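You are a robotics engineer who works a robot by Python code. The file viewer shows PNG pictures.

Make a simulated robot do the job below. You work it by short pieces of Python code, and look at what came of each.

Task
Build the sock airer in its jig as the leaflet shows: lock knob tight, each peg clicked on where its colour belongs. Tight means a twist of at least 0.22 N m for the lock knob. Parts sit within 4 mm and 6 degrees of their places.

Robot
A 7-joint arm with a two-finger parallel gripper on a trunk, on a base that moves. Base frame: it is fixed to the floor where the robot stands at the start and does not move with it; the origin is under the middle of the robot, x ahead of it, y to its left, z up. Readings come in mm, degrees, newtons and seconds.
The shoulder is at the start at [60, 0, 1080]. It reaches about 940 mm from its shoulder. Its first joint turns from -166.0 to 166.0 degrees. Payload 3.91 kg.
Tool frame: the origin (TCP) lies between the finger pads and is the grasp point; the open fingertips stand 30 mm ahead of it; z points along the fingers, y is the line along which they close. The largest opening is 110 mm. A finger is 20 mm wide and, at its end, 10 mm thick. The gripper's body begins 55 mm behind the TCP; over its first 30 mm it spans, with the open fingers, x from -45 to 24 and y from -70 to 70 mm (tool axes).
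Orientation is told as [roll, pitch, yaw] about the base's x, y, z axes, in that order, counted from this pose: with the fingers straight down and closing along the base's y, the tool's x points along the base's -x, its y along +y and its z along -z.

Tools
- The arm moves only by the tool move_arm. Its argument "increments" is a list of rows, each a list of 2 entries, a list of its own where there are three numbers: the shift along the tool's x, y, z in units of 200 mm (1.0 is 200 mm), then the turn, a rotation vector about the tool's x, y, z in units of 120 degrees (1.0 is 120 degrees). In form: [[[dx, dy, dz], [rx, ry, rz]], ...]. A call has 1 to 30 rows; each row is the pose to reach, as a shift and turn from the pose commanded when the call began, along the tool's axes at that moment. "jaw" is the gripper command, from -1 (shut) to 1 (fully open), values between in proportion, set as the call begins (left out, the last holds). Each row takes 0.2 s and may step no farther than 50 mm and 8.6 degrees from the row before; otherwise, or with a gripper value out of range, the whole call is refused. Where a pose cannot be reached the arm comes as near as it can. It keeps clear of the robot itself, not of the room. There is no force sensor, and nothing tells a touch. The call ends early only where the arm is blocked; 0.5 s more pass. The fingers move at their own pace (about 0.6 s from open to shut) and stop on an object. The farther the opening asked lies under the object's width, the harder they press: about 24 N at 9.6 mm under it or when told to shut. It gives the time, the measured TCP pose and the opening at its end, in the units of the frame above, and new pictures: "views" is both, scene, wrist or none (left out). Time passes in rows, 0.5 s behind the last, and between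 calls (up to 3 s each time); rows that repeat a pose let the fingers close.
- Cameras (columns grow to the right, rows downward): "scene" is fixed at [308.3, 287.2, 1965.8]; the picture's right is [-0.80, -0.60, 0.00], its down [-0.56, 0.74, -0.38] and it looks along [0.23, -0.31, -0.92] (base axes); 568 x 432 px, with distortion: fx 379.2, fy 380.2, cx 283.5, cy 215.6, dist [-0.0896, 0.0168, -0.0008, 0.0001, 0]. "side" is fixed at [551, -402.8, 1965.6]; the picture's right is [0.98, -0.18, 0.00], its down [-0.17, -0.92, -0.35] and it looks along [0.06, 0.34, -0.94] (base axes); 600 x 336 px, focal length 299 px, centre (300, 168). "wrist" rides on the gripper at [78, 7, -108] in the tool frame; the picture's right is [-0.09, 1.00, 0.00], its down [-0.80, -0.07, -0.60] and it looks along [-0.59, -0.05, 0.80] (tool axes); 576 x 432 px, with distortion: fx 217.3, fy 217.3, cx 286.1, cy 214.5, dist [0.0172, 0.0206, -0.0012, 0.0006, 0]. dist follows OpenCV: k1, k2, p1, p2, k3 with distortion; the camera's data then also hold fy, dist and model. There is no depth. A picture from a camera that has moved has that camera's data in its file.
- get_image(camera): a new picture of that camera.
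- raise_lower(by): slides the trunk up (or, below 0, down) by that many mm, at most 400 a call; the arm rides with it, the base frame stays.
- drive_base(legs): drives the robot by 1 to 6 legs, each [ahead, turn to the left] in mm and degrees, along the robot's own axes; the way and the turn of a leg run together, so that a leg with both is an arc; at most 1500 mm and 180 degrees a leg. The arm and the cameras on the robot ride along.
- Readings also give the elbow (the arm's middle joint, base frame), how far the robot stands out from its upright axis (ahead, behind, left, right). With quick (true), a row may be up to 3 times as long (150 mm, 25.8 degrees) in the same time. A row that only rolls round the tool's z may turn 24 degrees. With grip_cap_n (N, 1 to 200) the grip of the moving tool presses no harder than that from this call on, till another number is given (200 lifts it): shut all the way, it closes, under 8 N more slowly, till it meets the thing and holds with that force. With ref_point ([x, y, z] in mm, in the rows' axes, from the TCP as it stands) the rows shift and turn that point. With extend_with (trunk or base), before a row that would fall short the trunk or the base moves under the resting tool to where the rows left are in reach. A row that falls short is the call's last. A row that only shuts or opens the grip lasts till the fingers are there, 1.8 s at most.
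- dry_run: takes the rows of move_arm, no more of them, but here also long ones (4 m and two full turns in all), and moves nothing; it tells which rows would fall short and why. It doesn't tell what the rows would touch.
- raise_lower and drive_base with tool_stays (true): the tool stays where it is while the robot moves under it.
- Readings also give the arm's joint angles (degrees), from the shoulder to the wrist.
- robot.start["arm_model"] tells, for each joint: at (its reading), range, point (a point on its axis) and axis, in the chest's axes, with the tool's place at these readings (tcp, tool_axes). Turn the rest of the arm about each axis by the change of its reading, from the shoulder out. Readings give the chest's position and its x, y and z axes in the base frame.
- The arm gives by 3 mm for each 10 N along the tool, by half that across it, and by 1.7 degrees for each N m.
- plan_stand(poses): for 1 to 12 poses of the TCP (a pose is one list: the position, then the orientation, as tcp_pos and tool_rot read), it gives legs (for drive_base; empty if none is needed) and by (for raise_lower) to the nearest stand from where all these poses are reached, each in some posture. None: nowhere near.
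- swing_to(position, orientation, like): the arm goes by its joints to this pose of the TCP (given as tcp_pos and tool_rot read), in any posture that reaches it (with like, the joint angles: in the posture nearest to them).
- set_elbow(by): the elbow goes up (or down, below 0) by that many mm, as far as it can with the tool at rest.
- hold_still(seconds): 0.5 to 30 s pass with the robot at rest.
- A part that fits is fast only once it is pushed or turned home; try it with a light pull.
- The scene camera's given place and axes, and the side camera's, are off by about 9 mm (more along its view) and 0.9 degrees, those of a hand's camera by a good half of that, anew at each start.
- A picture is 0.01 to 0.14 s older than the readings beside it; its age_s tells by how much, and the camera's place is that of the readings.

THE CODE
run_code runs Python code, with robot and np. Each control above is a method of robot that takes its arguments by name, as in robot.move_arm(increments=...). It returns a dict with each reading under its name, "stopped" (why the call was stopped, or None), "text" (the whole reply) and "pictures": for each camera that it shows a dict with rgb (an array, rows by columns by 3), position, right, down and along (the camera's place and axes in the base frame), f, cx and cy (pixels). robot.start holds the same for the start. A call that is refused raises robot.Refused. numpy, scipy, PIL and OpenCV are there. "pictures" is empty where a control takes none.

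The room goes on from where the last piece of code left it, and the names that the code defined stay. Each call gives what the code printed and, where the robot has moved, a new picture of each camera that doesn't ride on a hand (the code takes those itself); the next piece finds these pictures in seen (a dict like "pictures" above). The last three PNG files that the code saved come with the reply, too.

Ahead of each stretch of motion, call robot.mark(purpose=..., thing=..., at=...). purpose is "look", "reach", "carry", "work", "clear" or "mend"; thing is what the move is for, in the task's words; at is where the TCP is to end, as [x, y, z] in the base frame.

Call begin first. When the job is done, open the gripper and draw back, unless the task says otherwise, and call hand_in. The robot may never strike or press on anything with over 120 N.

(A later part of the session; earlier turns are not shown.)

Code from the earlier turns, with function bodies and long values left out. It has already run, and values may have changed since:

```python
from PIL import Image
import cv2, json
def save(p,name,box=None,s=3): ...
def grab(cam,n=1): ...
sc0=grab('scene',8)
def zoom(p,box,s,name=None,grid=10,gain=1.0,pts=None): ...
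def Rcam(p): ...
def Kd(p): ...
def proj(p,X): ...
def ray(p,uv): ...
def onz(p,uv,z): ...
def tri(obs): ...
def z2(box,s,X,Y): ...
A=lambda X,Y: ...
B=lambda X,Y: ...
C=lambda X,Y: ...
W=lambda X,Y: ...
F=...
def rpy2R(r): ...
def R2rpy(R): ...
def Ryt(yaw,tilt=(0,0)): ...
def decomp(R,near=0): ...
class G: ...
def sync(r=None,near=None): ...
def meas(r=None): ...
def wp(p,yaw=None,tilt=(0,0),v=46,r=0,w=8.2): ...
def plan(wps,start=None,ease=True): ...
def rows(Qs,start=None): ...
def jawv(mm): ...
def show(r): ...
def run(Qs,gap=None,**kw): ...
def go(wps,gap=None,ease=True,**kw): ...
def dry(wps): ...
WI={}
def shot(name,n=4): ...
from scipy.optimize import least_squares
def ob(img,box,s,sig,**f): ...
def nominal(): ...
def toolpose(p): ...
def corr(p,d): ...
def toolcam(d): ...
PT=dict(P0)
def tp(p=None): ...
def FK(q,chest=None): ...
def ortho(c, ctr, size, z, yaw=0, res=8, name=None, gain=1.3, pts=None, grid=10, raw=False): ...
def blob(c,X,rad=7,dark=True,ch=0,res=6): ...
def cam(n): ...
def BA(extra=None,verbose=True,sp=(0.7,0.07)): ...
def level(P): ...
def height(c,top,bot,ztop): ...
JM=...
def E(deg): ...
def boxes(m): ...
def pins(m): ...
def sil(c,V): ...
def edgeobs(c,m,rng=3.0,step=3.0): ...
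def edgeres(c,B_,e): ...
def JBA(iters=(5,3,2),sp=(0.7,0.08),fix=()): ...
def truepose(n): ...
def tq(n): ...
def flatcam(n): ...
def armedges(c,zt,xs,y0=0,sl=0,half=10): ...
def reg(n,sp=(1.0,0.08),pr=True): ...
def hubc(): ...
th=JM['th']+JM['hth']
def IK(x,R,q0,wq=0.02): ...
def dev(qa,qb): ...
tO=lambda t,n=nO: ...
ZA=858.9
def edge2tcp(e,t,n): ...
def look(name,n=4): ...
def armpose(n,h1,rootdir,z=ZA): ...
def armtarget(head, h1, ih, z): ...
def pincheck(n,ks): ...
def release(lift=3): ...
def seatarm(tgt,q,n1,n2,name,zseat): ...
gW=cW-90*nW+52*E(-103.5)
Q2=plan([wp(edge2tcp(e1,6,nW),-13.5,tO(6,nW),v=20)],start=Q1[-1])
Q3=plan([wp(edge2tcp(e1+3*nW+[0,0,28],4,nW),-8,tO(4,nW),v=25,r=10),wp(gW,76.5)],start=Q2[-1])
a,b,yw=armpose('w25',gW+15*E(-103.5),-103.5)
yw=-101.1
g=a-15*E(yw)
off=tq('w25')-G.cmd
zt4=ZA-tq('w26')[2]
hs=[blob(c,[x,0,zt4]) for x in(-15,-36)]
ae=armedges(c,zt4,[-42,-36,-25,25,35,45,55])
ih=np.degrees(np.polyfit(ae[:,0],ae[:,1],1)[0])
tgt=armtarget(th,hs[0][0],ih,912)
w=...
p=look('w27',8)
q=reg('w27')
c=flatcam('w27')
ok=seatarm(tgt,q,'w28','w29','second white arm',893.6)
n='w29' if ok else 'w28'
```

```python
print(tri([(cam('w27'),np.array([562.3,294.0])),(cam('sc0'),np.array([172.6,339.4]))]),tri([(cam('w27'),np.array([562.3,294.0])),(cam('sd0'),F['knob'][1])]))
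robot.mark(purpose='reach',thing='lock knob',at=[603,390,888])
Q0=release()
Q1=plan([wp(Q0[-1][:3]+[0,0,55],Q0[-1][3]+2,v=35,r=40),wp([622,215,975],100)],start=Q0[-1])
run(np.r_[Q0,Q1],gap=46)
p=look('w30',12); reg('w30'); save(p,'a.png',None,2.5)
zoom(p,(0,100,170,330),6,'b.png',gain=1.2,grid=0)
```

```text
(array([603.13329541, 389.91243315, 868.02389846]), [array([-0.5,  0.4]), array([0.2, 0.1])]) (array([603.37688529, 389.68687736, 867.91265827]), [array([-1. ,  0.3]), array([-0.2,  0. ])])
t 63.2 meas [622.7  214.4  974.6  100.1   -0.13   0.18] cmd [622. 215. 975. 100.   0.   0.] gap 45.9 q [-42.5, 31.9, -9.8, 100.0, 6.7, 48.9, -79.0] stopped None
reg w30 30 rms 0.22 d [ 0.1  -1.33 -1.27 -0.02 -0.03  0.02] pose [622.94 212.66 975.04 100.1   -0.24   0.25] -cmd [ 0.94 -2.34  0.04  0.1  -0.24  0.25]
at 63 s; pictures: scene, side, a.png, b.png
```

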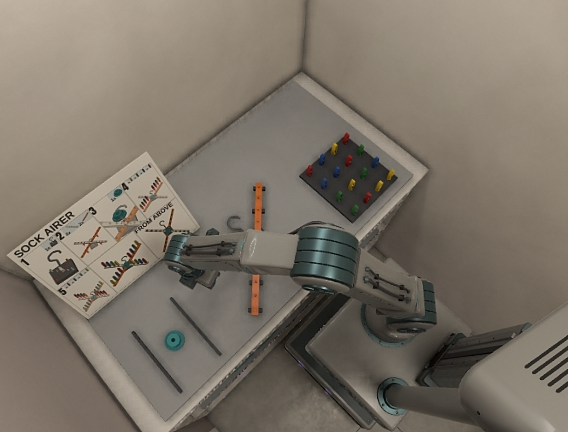

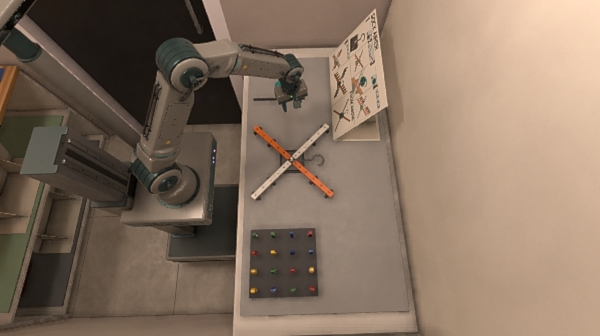

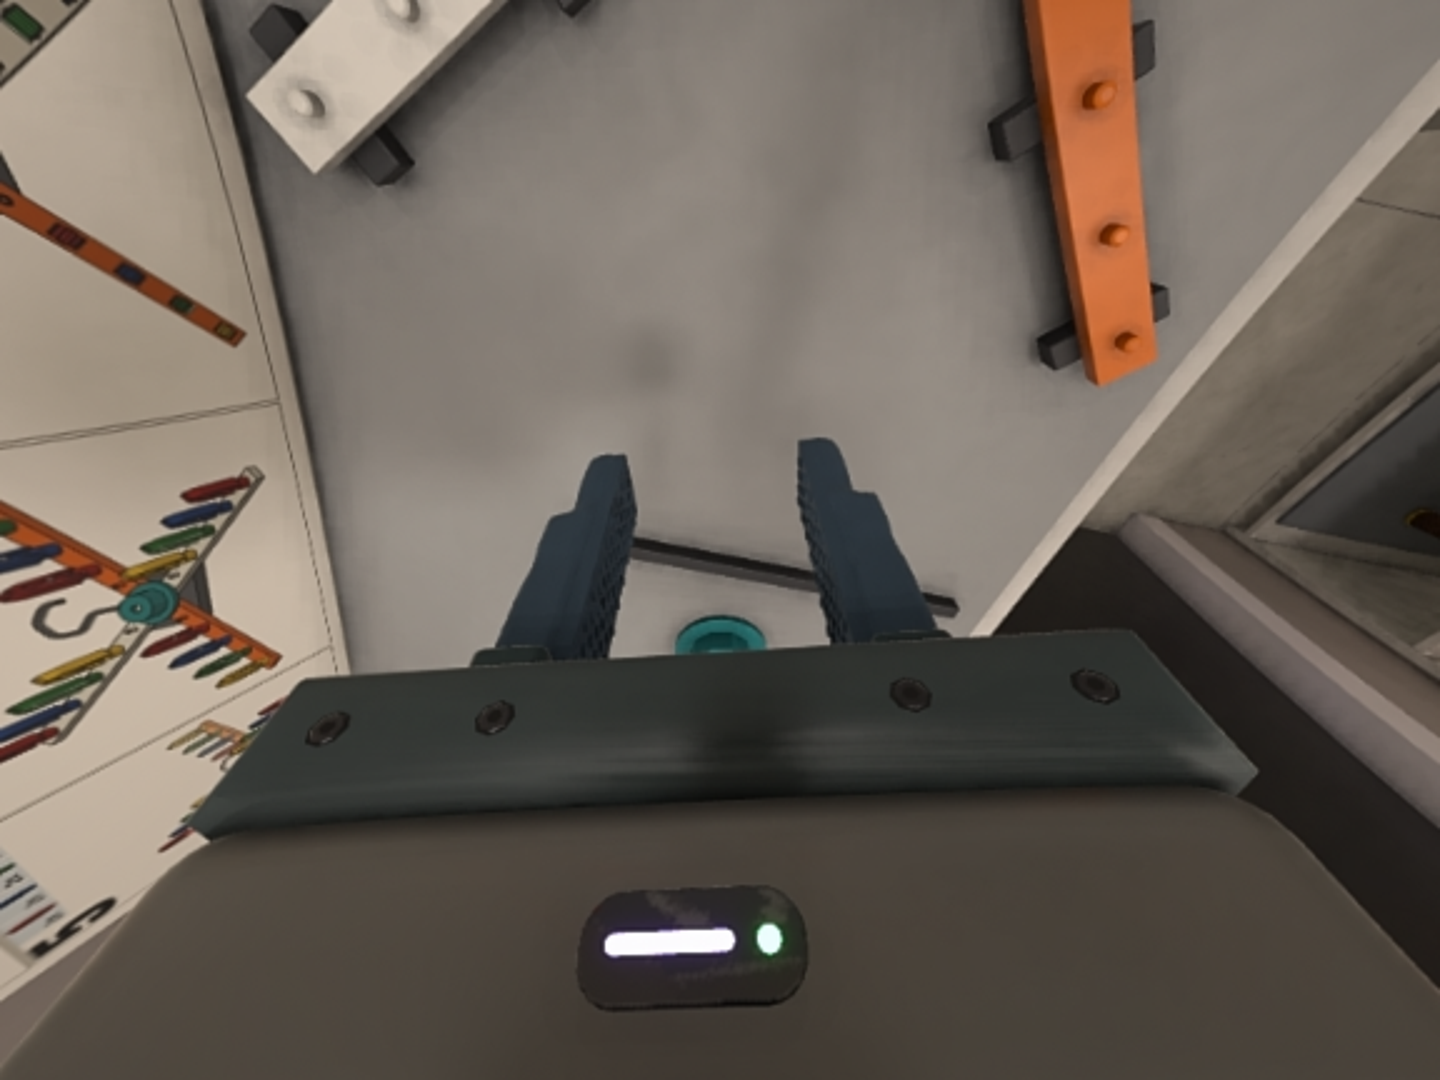

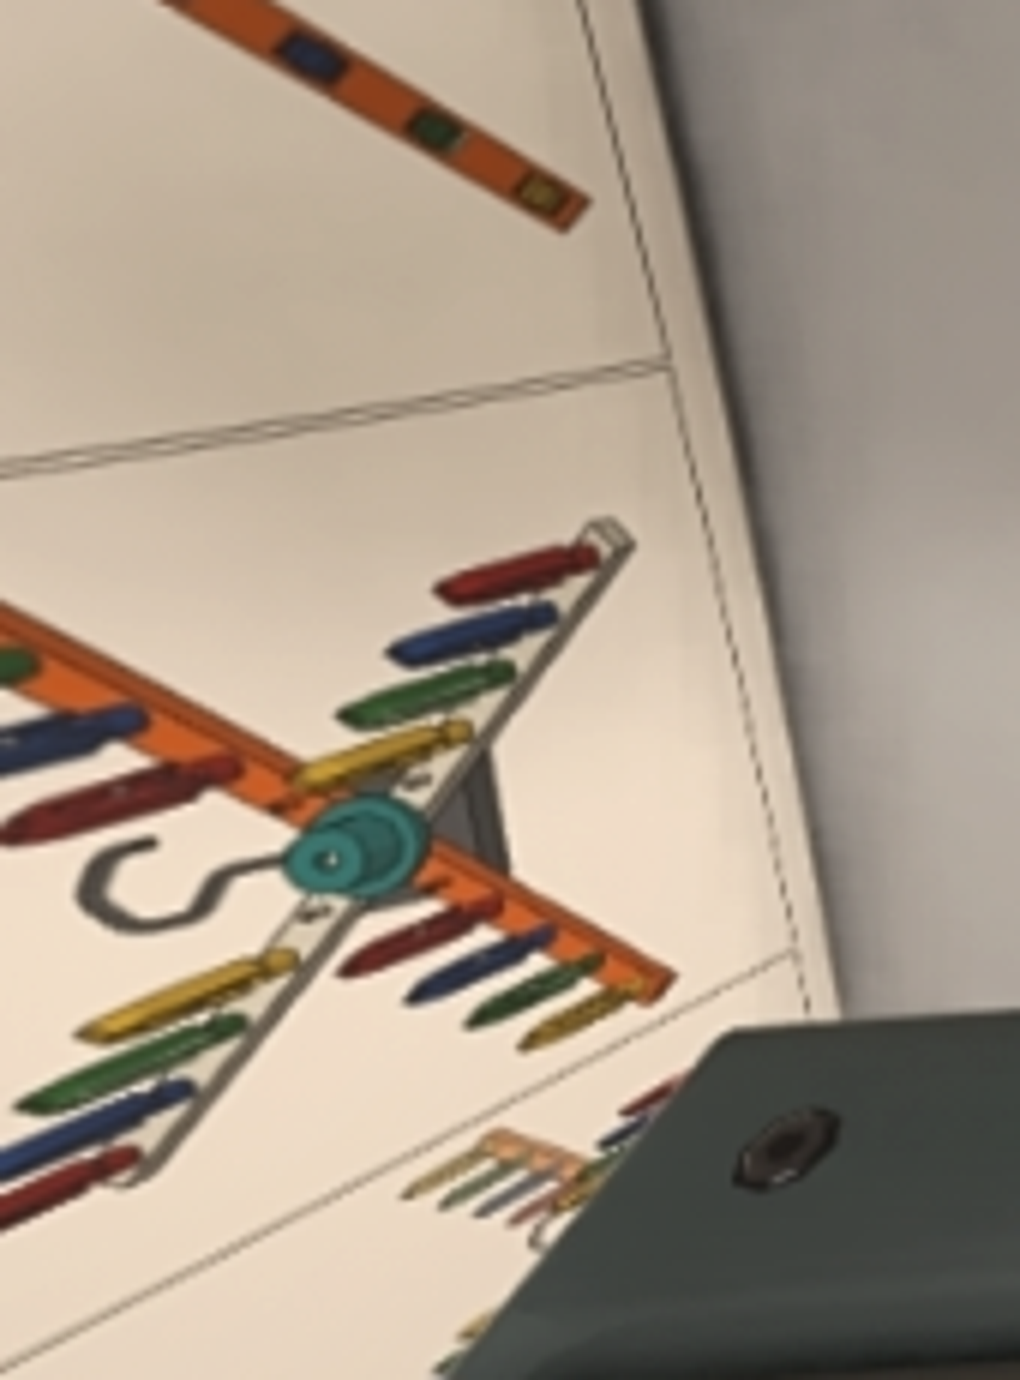

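```python
def leaf(n,u0,u1,v0,v1,res,name,gain=1.5):
    o=PT['leaf_bl']; ex=PT['leaf_br']-o; ex/=np.linalg.norm(ex); ey=PT['leaf_tl']-o; ey-=ex*(ey@ex); ey/=np.linalg.norm(ey)
    a,b=np.meshgrid(np.arange(u0,u1,1/res),np.arange(v1,v0,-1/res)); X=o+a[...,None]*ex+b[...,None]*ey
    c=cam(n); uv=proj(c,X.reshape(-1,3)).reshape(*a.shape,2).astype(np.float32)
    im=cv2.remap(c['rgb'],uv[...,0],uv[...,1],cv2.INTER_LANCZOS4); Image.fromarray(np.clip(im*gain,0,255).astype(np.uint8)).save(name)
leaf('w30',100,275,5,130,8.5,'a.png')
leaf('w30',280,400,5,110,11,'b.png',1.8)
```

```text
at 63 s; pictures: a.png, b.png
```

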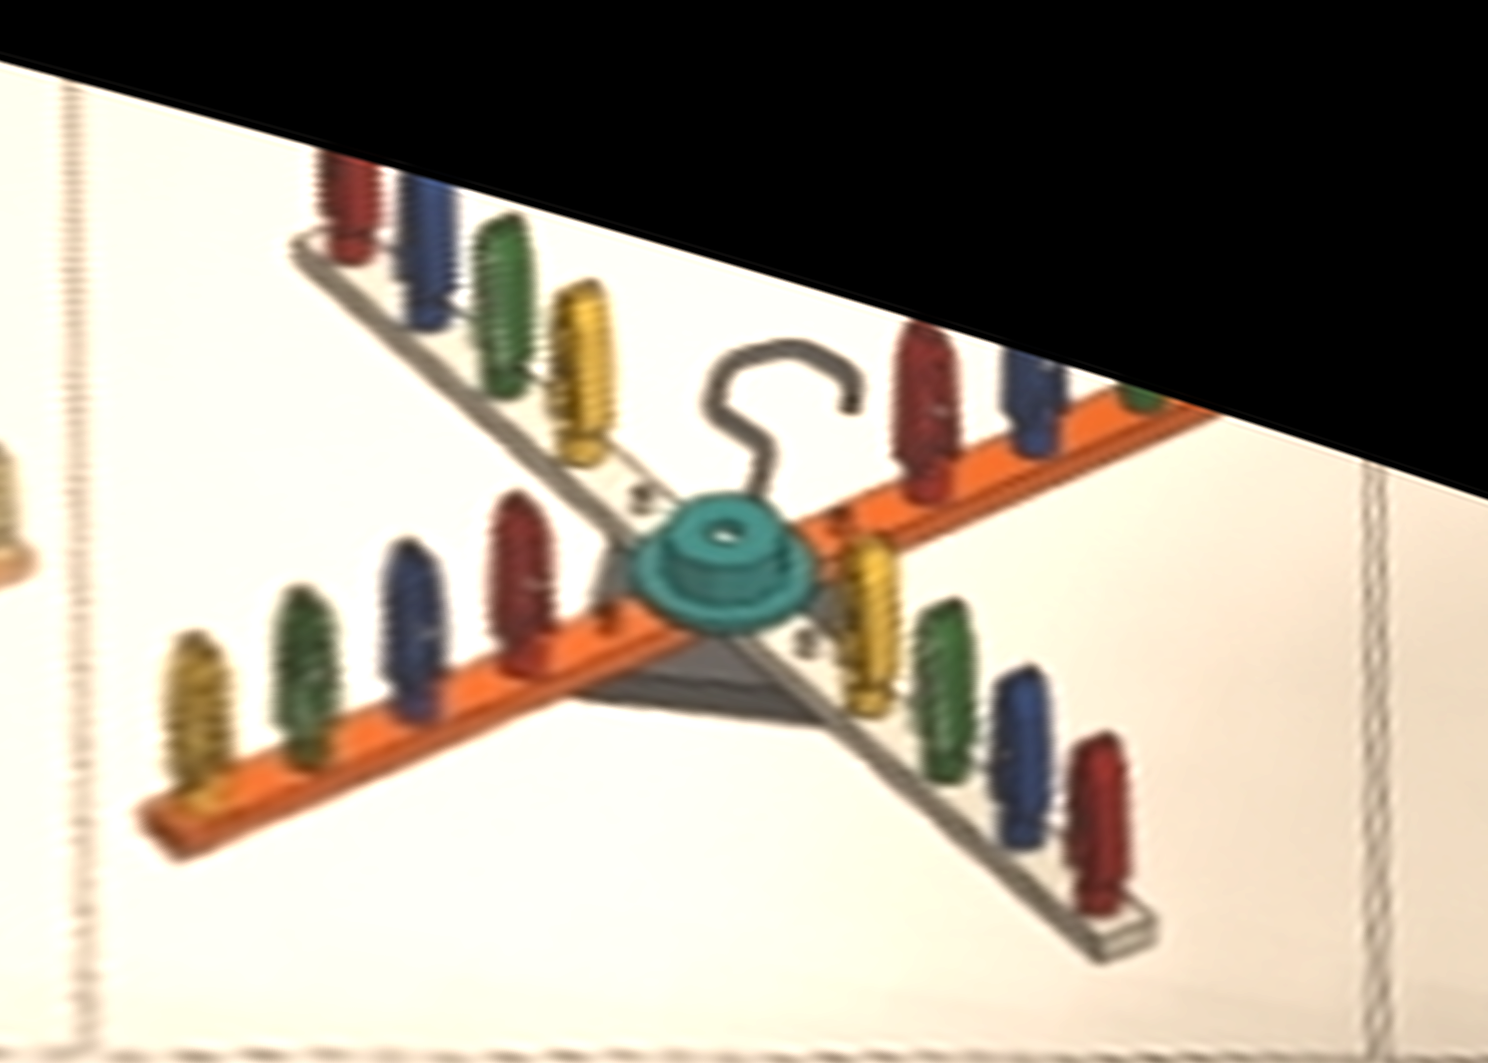

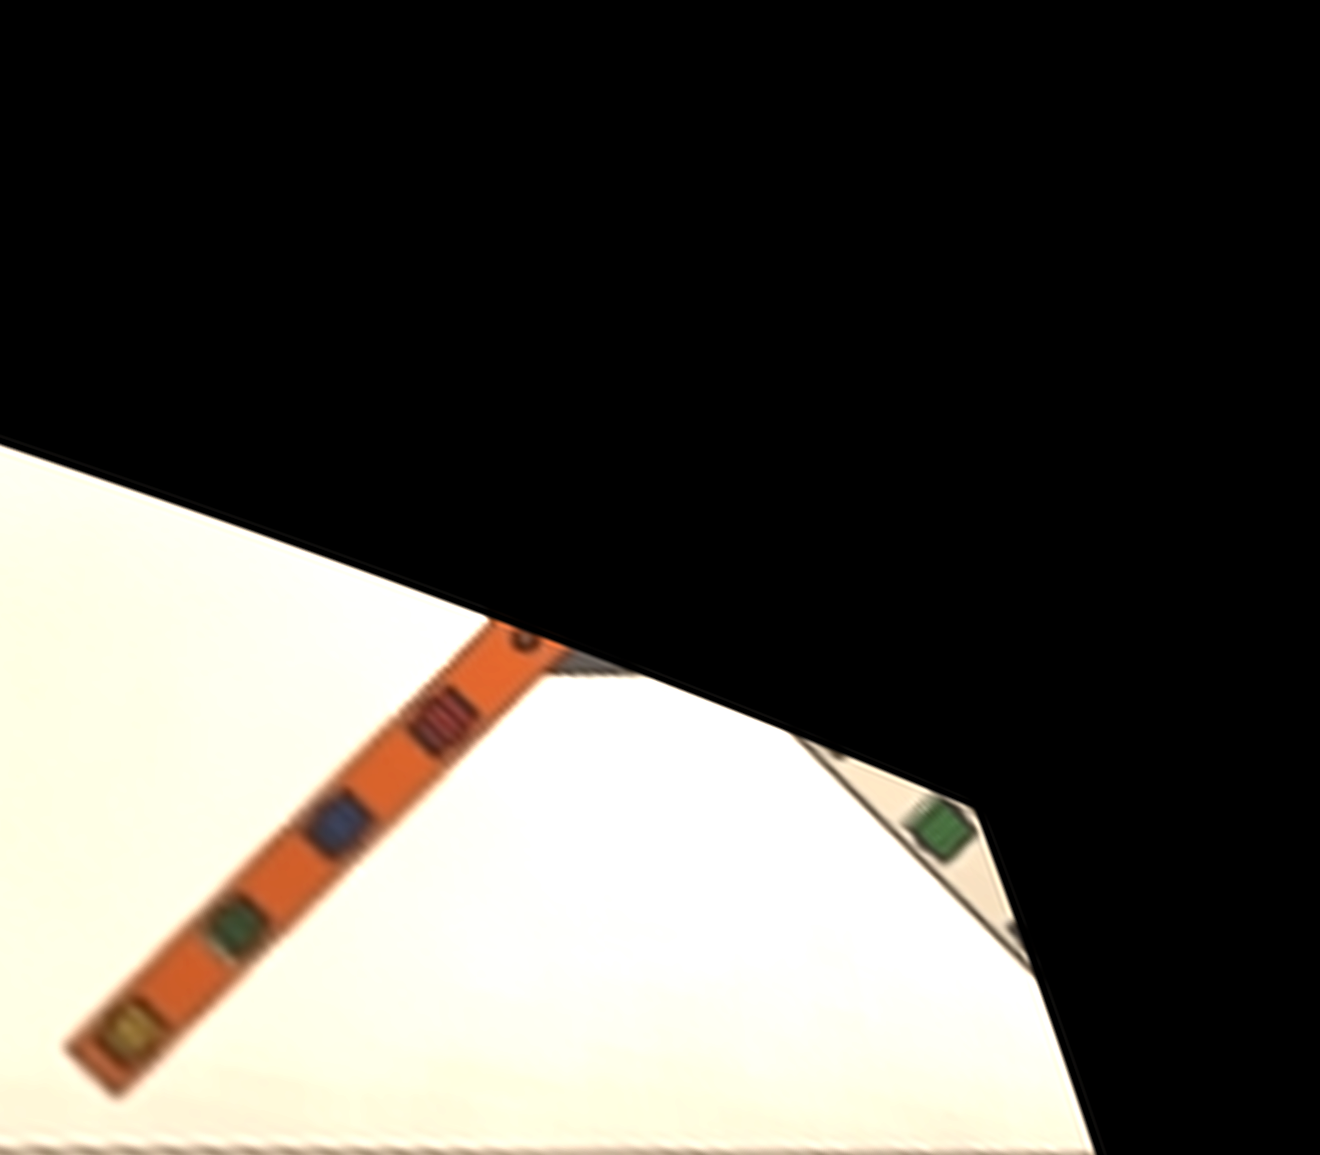

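```python
c=cam('w27'); Z=lambda X,Y:z2((490,240),12,X,Y)
for z in(854,855,856):
    V=onz(c,[Z(431,568),Z(488,497),Z(642,426),Z(820,391),Z(955,411)],z)
    s=least_squares(lambda x:np.linalg.norm(V[:,:2]-x[:2],axis=1)-x[2],[603,390,20]); d=V[:,:2]-s.x[:2]; print(z,s.x.round(1),np.degrees(np.arctan2(d[:,1],d[:,0])).round(0))
for z in(867,868,869,870,871): print(z,onz(c,[Z(876,656)],z).round(1),onz(cam('sc0'),[[172.6,339.4]],z).round(1))
ortho(c,(603,390),(90,90),868.5,res=8,name='a.png'); ortho(cam('w30'),(603,390),(90,90),854.7,res=8,name='b.png')
```

```text
854 [602.7 390.   19. ] [ -31.  -66. -104. -140. -177.]
855 [602.5 387.7  18.8] [ -31.  -66. -104. -140. -177.]
856 [602.3 385.4  18.7] [ -31.  -66. -104. -140. -177.]
867 [[602.8 392.6 867. ]] [[604. 390. 867.]]
868 [[602.6 390.1 868. ]] [[603.7 389.9 868. ]]
869 [[602.4 387.6 869. ]] [[603.5 389.8 869. ]]
870 [[602.2 385.1 870. ]] [[603.2 389.7 870. ]]
871 [[601.9 382.6 871. ]] [[602.9 389.7 871. ]]
at 63 s; pictures: a.png, b.png
```

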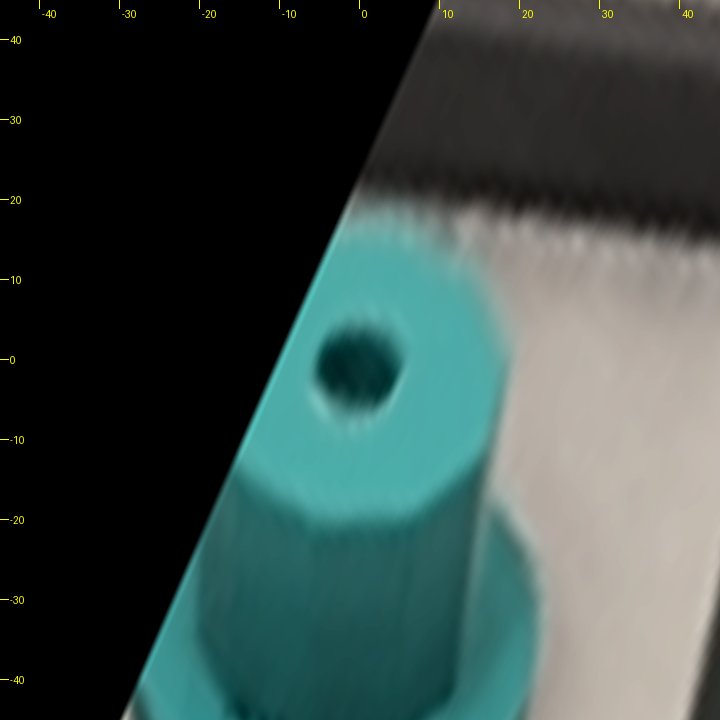

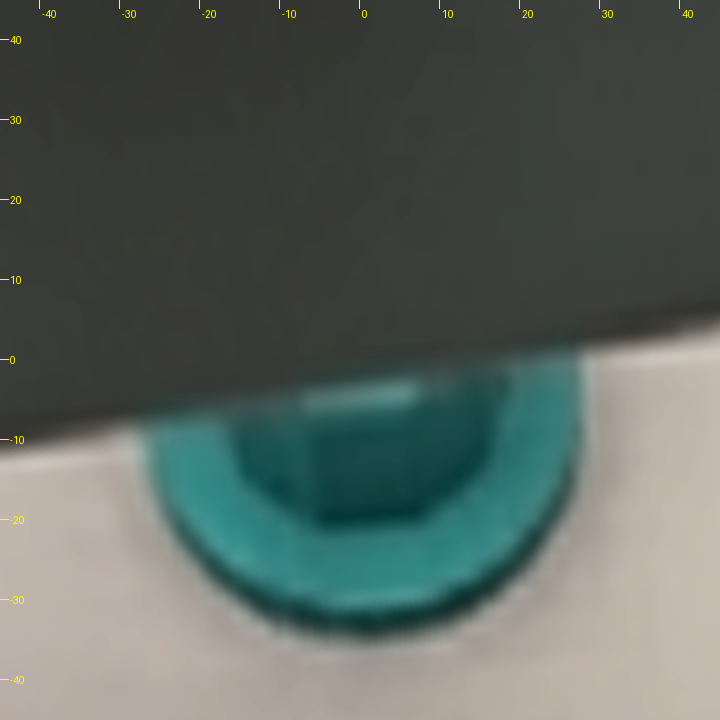

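```python
g=np.array([603,388.8,887.0])
w=[wp(g+[0,0,45],148.3,r=35),wp(g,148.3,v=16)]
dry(w); go(w,gap=56)
p=look('w31',6); print(tq('w31').round(1)); c=flatcam('w31'); zk=868.7-tq('w31')[2]
print(zk,blob(c,[0,0,zk],rad=12,ch=1))
ortho(c,(0,0),(90,90),zk,res=10,name='a.png',gain=1.4)
```

```text
9 rows
every row is in reach
t 65.6 meas [603.5  389.9  887.1  148.5   -0.14  -0.03] cmd [603.  388.8 887.  148.3   0.    0. ] gap 55.9 q [-49.0, 50.0, 3.4, 81.5, -3.6, 48.6, -103.6] stopped None
[603.2 390.6 887.1 148.4  -0.2   0.1]
-18.393408613070278 (array([  0.82723792,   2.70581191, -18.39340861]), np.float64(10.561720088359325))
at 66 s; pictures: scene, side, a.png
```

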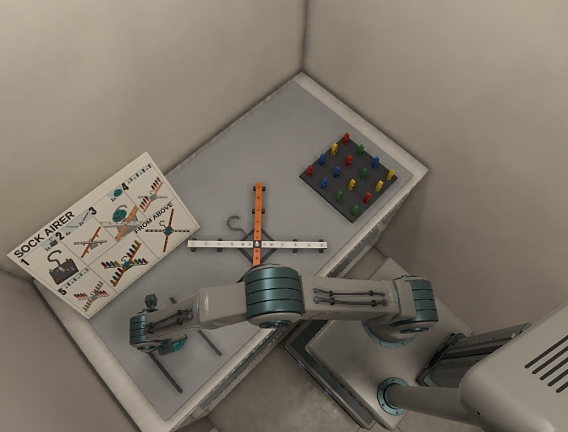

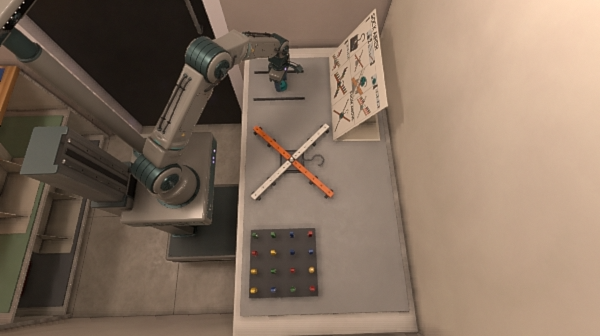

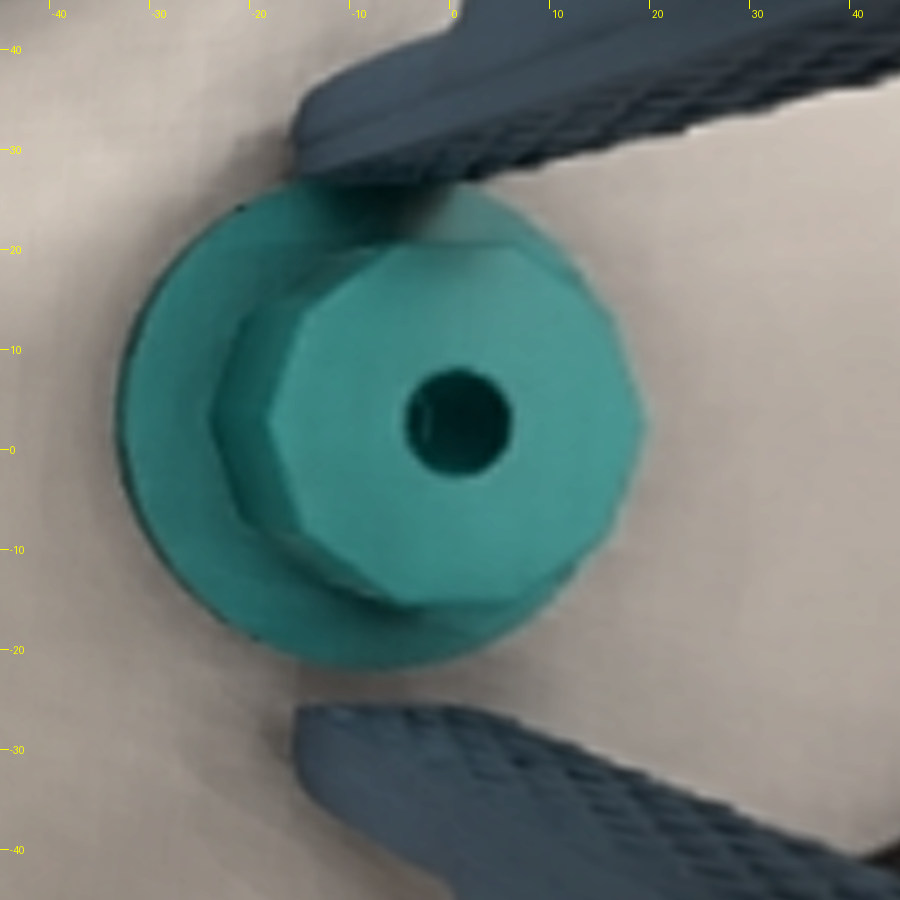

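```python
c1=G.cmd.copy(); c1[:3]+=0.8*E(148.3)+2.4*E(238.3)
run([c1,c1,c1],gap=0)
p=look('w32',6); print(tq('w32').round(1)); c=flatcam('w32'); zk=868.7-tq('w32')[2]
print(zk,blob(c,[0,0,zk],rad=12,ch=1))
ortho(c,(0,0),(90,90),zk,res=10,name='a.png',gain=1.4)
# stud top from two close views
for n in('w16','w17','w21','w27'):
    for z in(886,888):
        print(n,z,blob(cam(n),hubc()+[0,0,z],rad=8,dark=False,ch=1),hubc()[:2].round(1))
```

```text
t 66.6 meas [601.1  388.3  886.1  148.5   -0.22   0.02] cmd [601.06 387.18 887.   148.3    0.     0.  ] gap 36.6 q [-48.9, 49.7, 3.4, 82.3, -3.7, 48.3, -103.6] stopped None
[601.2 388.5 886.2 148.5  -0.2   0.1]
-17.548026552206693 (array([  0.19813616,   0.18047655, -17.54802655]), np.float64(10.48104376951739))
w16 886 (array([587.7505384 ,  28.90739965, 886.        ]), np.float64(10.92548430592079)) [588.2  27. ]
w16 888 (array([587.66970591,  29.17007086, 888.        ]), np.float64(10.744318749428528)) [588.2  27. ]
w17 886 (array([587.41800279,  29.24069866, 886.        ]), np.float64(11.327588088255998)) [588.2  27. ]
w17 888 (array([587.32496147,  29.57707052, 888.        ]), np.float64(11.14661199230838)) [588.2  27. ]
w21 886 (array([589.95382279,  27.87671592, 886.        ]), np.float64(11.329149114665704)) [588.2  27. ]
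w21 888 (array([590.26532592,  27.95226537, 888.        ]), np.float64(11.203579715957224)) [588.2  27. ]
w27 886 (array([586.89279465,  25.85693674, 886.        ]), np.float64(10.973934584863692)) [588.2  27. ]
w27 888 (array([586.61552327,  25.76493597, 888.        ]), np.float64(10.826300090330863)) [588.2  27. ]
at 67 s; pictures: scene, side, a.png
```

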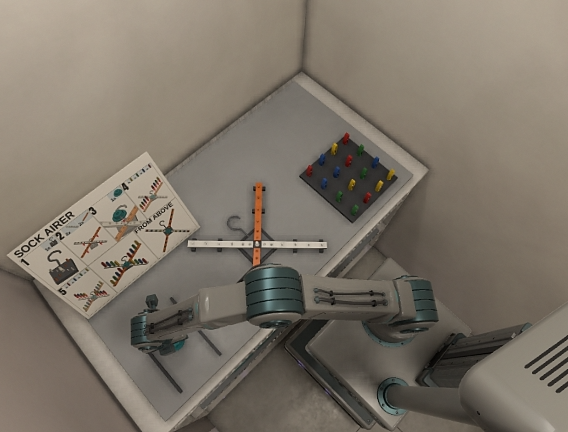

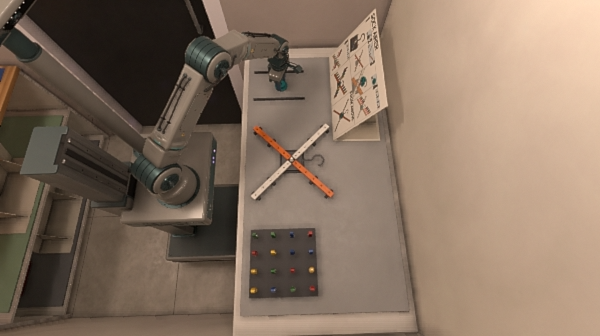

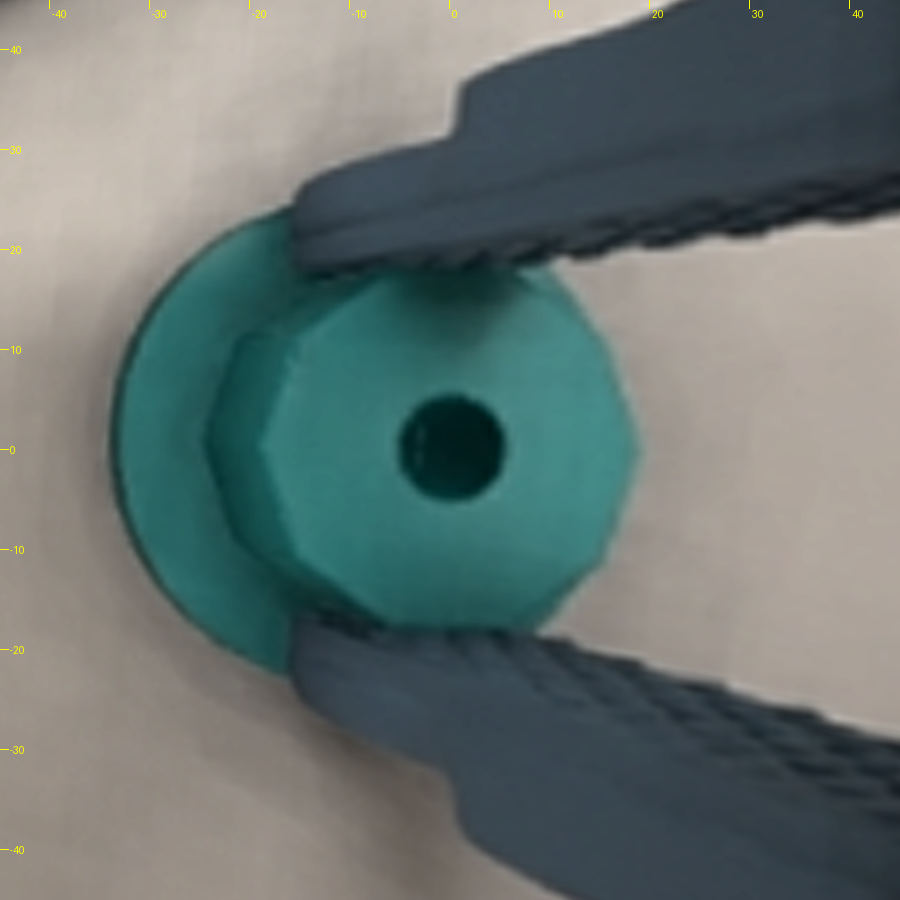

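```python
tgt=np.r_[hubc()[:2]-0.2*E(148.3)[:2]-0.2*E(238.3)[:2],926.5,148.3,0,0]
robot.mark(purpose='carry',thing='lock knob onto the stud',at=[float(v) for v in (*tgt[:2].round(1),915)])
w=[wp(G.cmd[:3]+[0,-5,68],148.3,v=35,r=45),wp(tgt[:3]+[0,20,30],r=40),wp(tgt[:3]+[0,0,12],v=25,r=8),wp(tgt[:3],v=12)]
dry(w); go(w)
p=look('w33',8); q=reg('w33'); print('err',(q-tgt).round(2))
save(p,'a.png',None,2)
ortho(cam('w33'),hubc(),(170,130),870.5,yaw=th,res=8,name='b.png',gain=1.3,pts=[hubc()+r*E(th+a) for r in(43,75) for a in(0,90,180,270)])
print(blob(flatcam('w33'),[0,0,-17.8],rad=12,ch=1))
```

```text
12 rows
every row is in reach
t 69.6 meas [586.4   27.1  927.   148.2    0.05   0.08] cmd [588.43  27.07 926.5  148.3    0.     0.  ] gap 36.6 q [-13.0, 26.7, 1.8, 119.6, -1.4, 33.7, -141.0] stopped None
reg w33 56 rms 0.29 d [ 0.23 -1.34 -0.9  -0.02 -0.04  0.06] pose [588.09  26.28 927.13 148.1   -0.04   0.01] -cmd [-0.34 -0.79  0.63 -0.2  -0.04  0.01]
err [-0.34 -0.79  0.63 -0.2  -0.04  0.01]
(array([  0.41184453,  -0.16006642, -17.8       ]), np.float64(11.014147011964013))
at 70 s; pictures: scene, side, a.png, b.png
```

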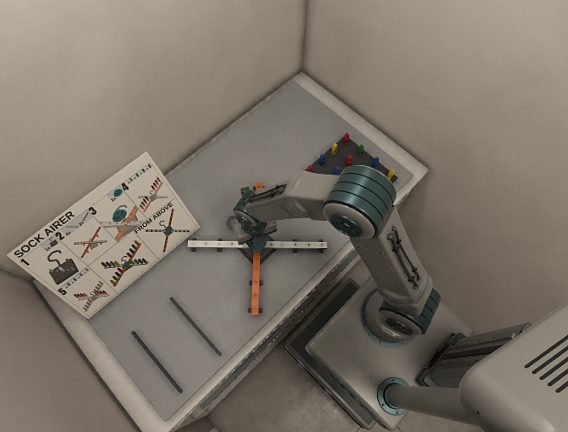

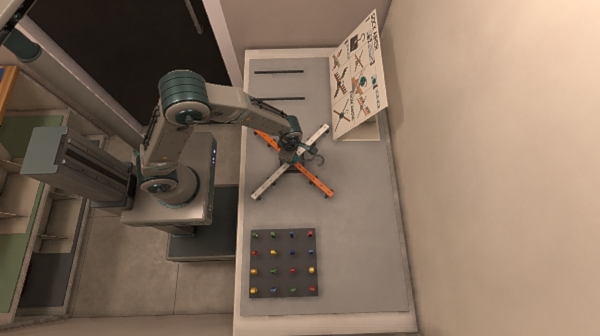

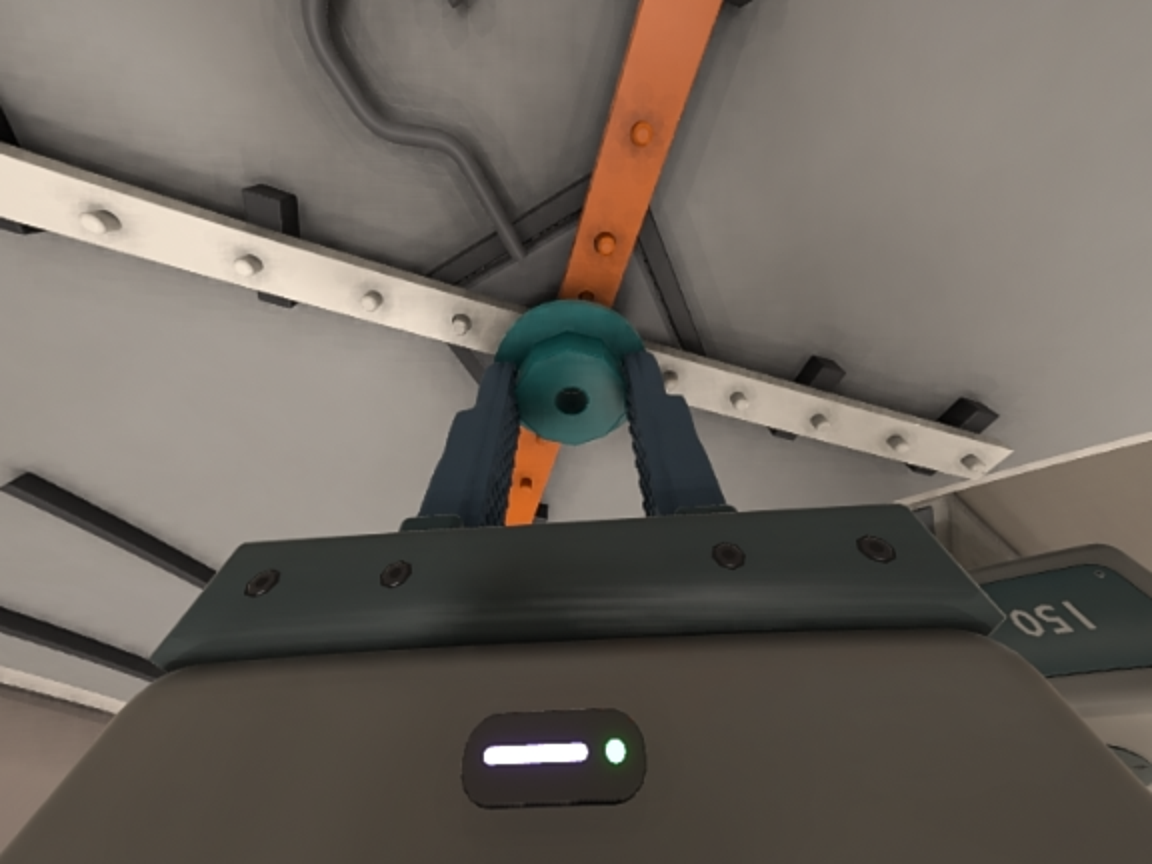

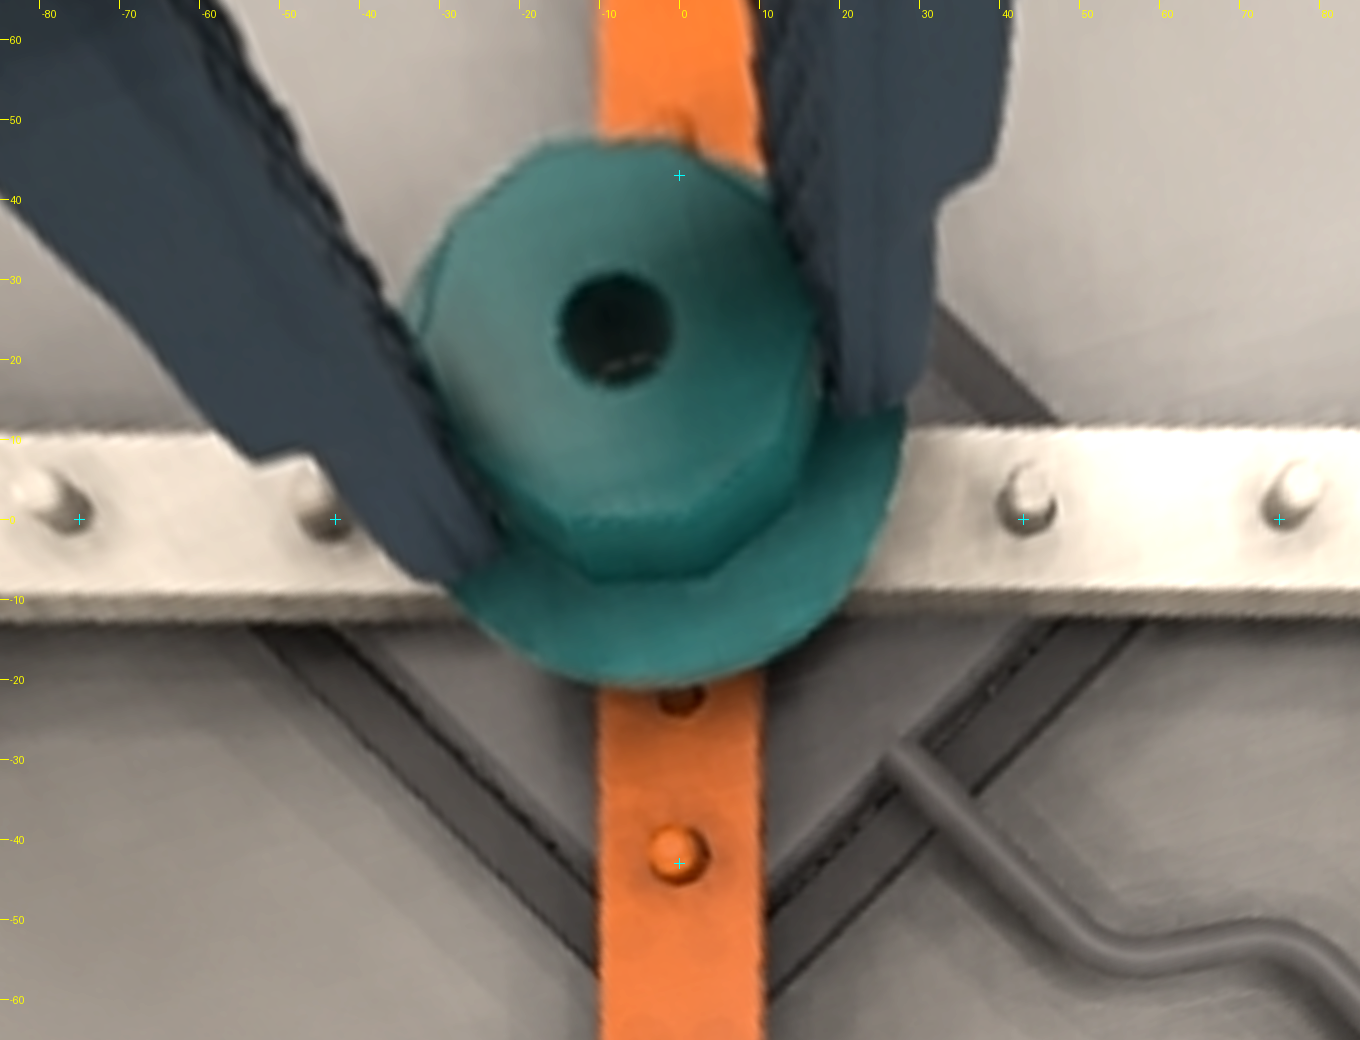

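```python
c1=G.cmd+[-0.2,1.4,0,0,0,0]
run([c1+[0,0,-d,0,0,0] for d in(1,2.2,4.5,7,9)])
p=look('w34',6); q=reg('w34')
ortho(cam('w34'),hubc(),(170,130),870.5,yaw=th,res=6,name='b.png',gain=1.3,pts=[hubc()+r*E(th+a) for r in(43,75) for a in(0,90,180,270)])
print(blob(flatcam('w34'),[0,0,-17.8],rad=12,ch=1))
```

```text
t 70.9 meas [587.8   29.1  919.4  148.1    0.05   0.08] cmd [588.23  28.47 917.5  148.3    0.     0.  ] gap 36.6 q [-14.4, 27.8, 0.2, 119.5, -0.2, 32.6, -142.0] stopped None
reg w34 49 rms 0.17 d [ 0.68 -2.4  -0.6  -0.01 -0.02  0.03] pose [589.27  27.05 918.26 148.05  -0.03   0.01] -cmd [ 1.04 -1.42  0.76 -0.25 -0.03  0.01]
(array([  0.43207881,  -0.16069566, -17.8       ]), np.float64(11.017357665584742))
at 71 s; pictures: scene, side, b.png
```

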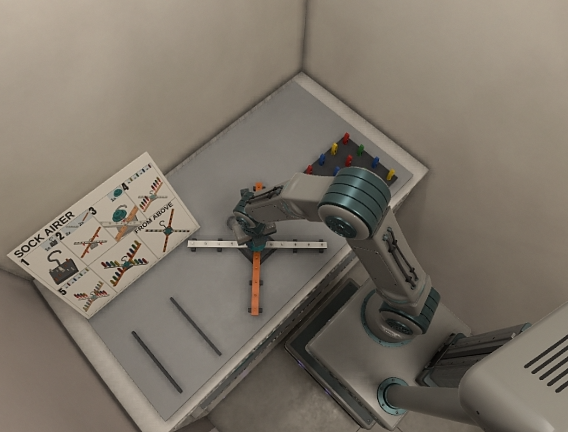

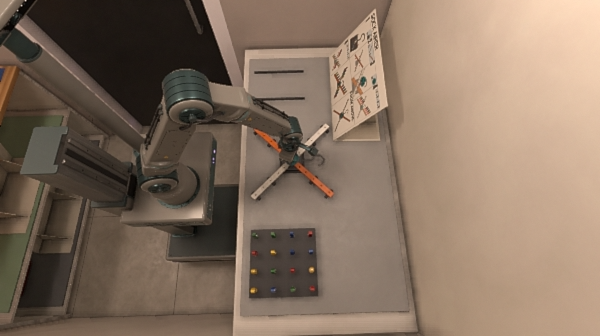

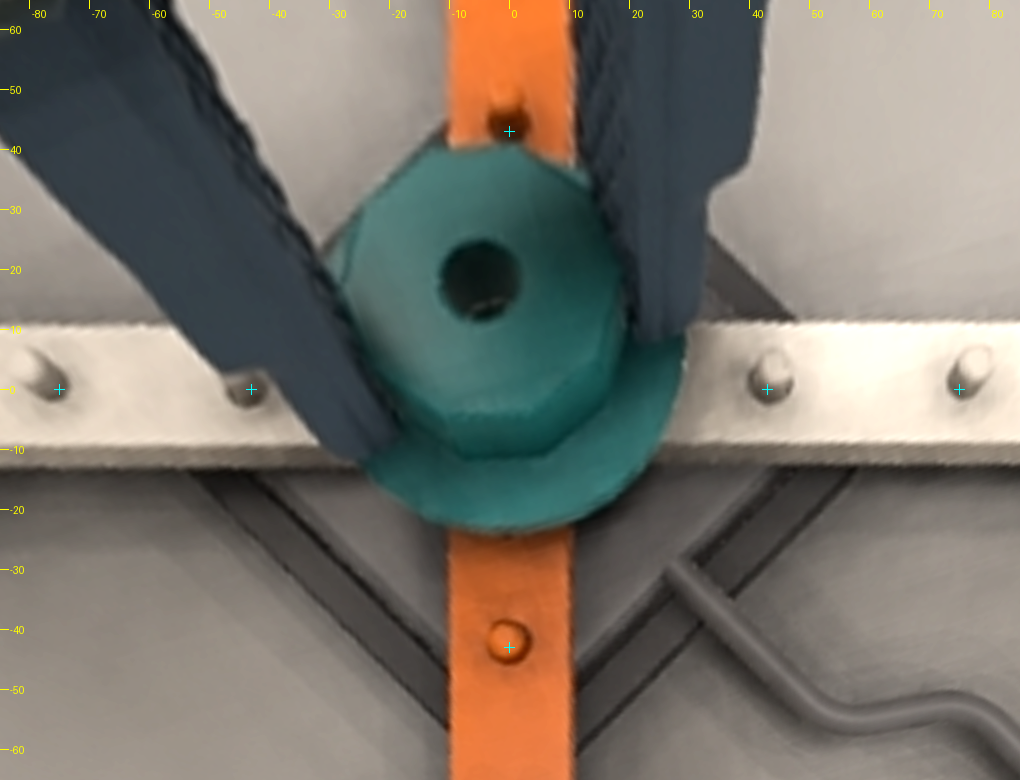

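```python
c1=G.cmd+[-1.0,0.3,0,0,0,0]
run([c1+[0,0,-d,0,0,0] for d in(2,4.5,7)])
p=look('w35',6); q=reg('w35')
ortho(cam('w35'),hubc(),(170,130),870.5,yaw=th,res=6,name='b.png',gain=1.3,pts=[hubc()+r*E(th+a) for r in(43,75) for a in(0,90,180,270)])
print(blob(flatcam('w35'),[0,0,-17.8],rad=12,ch=1))
```

```text
t 71.7 meas [586.    28.2  911.4  148.1   -0.03   0.14] cmd [587.23  28.77 910.5  148.3    0.     0.  ] gap 36.6 q [-14.5, 28.6, 0.2, 119.8, -0.3, 31.7, -141.7] stopped None
reg w35 62 rms 0.13 d [ 0.51 -1.37 -1.59  0.   -0.08  0.03] pose [588.    27.59 911.88 148.05  -0.16  -0.  ] -cmd [ 0.77 -1.18  1.38 -0.25 -0.16 -0.  ]
(array([  0.94004771,  -0.17702931, -17.8       ]), np.float64(10.443858849373905))
at 72 s; pictures: scene, side, b.png
```

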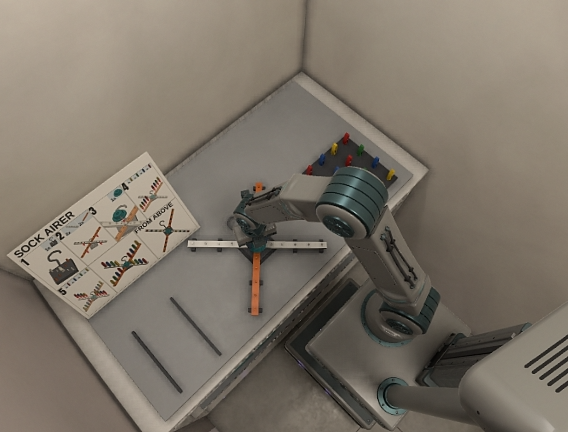

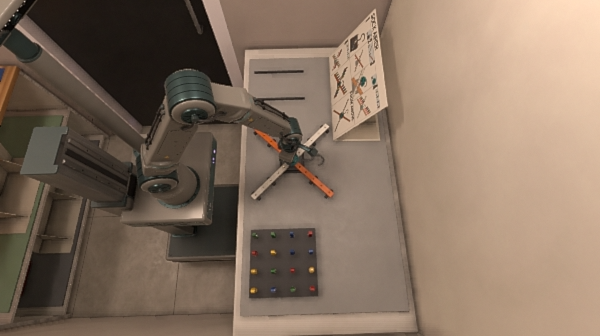

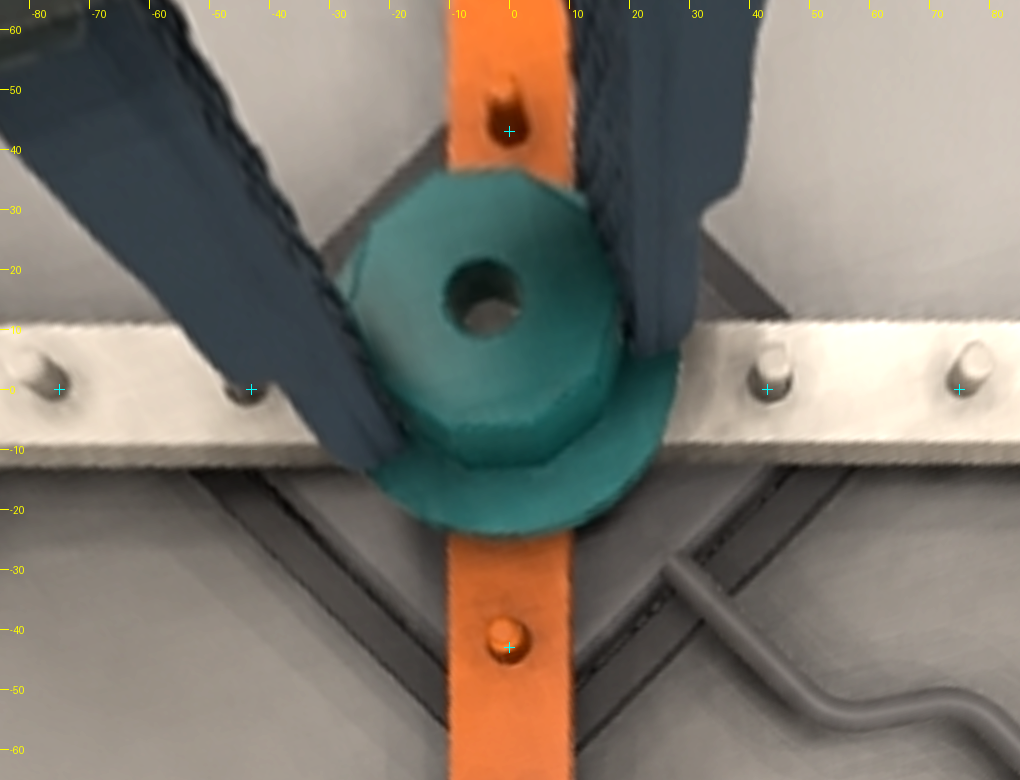

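```python
robot.mark(purpose='work',thing='screw the lock knob tight',at=[588,27.6,906.5])
def turn(dyaw,dz,step=20,**kw):
    n=int(np.ceil(abs(dyaw)/step))+1; w=np.ones(n); w[0]=w[-1]=0.5; t=np.cumsum(w)/w.sum()
    return run([G.cmd+[0,0,dz*s,dyaw*s,0,0] for s in t],**kw)
def knoblook(n):
    look(n,6); q=reg(n); c=flatcam(n)
    ortho(c,(0,0),(70,70),-17.8,res=8,name='a.png',gain=1.5)
    return q
turn(-180,-3.0,grip_cap_n=16)
q=knoblook('w36'); save(G.p,'b.png',None,2)
```

```text
t 74.1 meas [587.7   27.8  911.5  -31.2   -0.02  -0.22] cmd [587.23  28.77 907.5  -31.7    0.     0.  ] gap 36.5 q [-50.4, 36.8, -44.2, 119.9, 41.0, 39.3, 1.2] stopped None
reg w36 48 rms 0.25 d [ 0.4   0.19  0.72  0.01 -0.05  0.26] pose [587.74  27.71 911.23 -31.03  -0.11  -0.21] -cmd [ 0.51 -1.06  3.73  0.67 -0.11 -0.21]
at 74 s; pictures: scene, side, a.png, b.png
```

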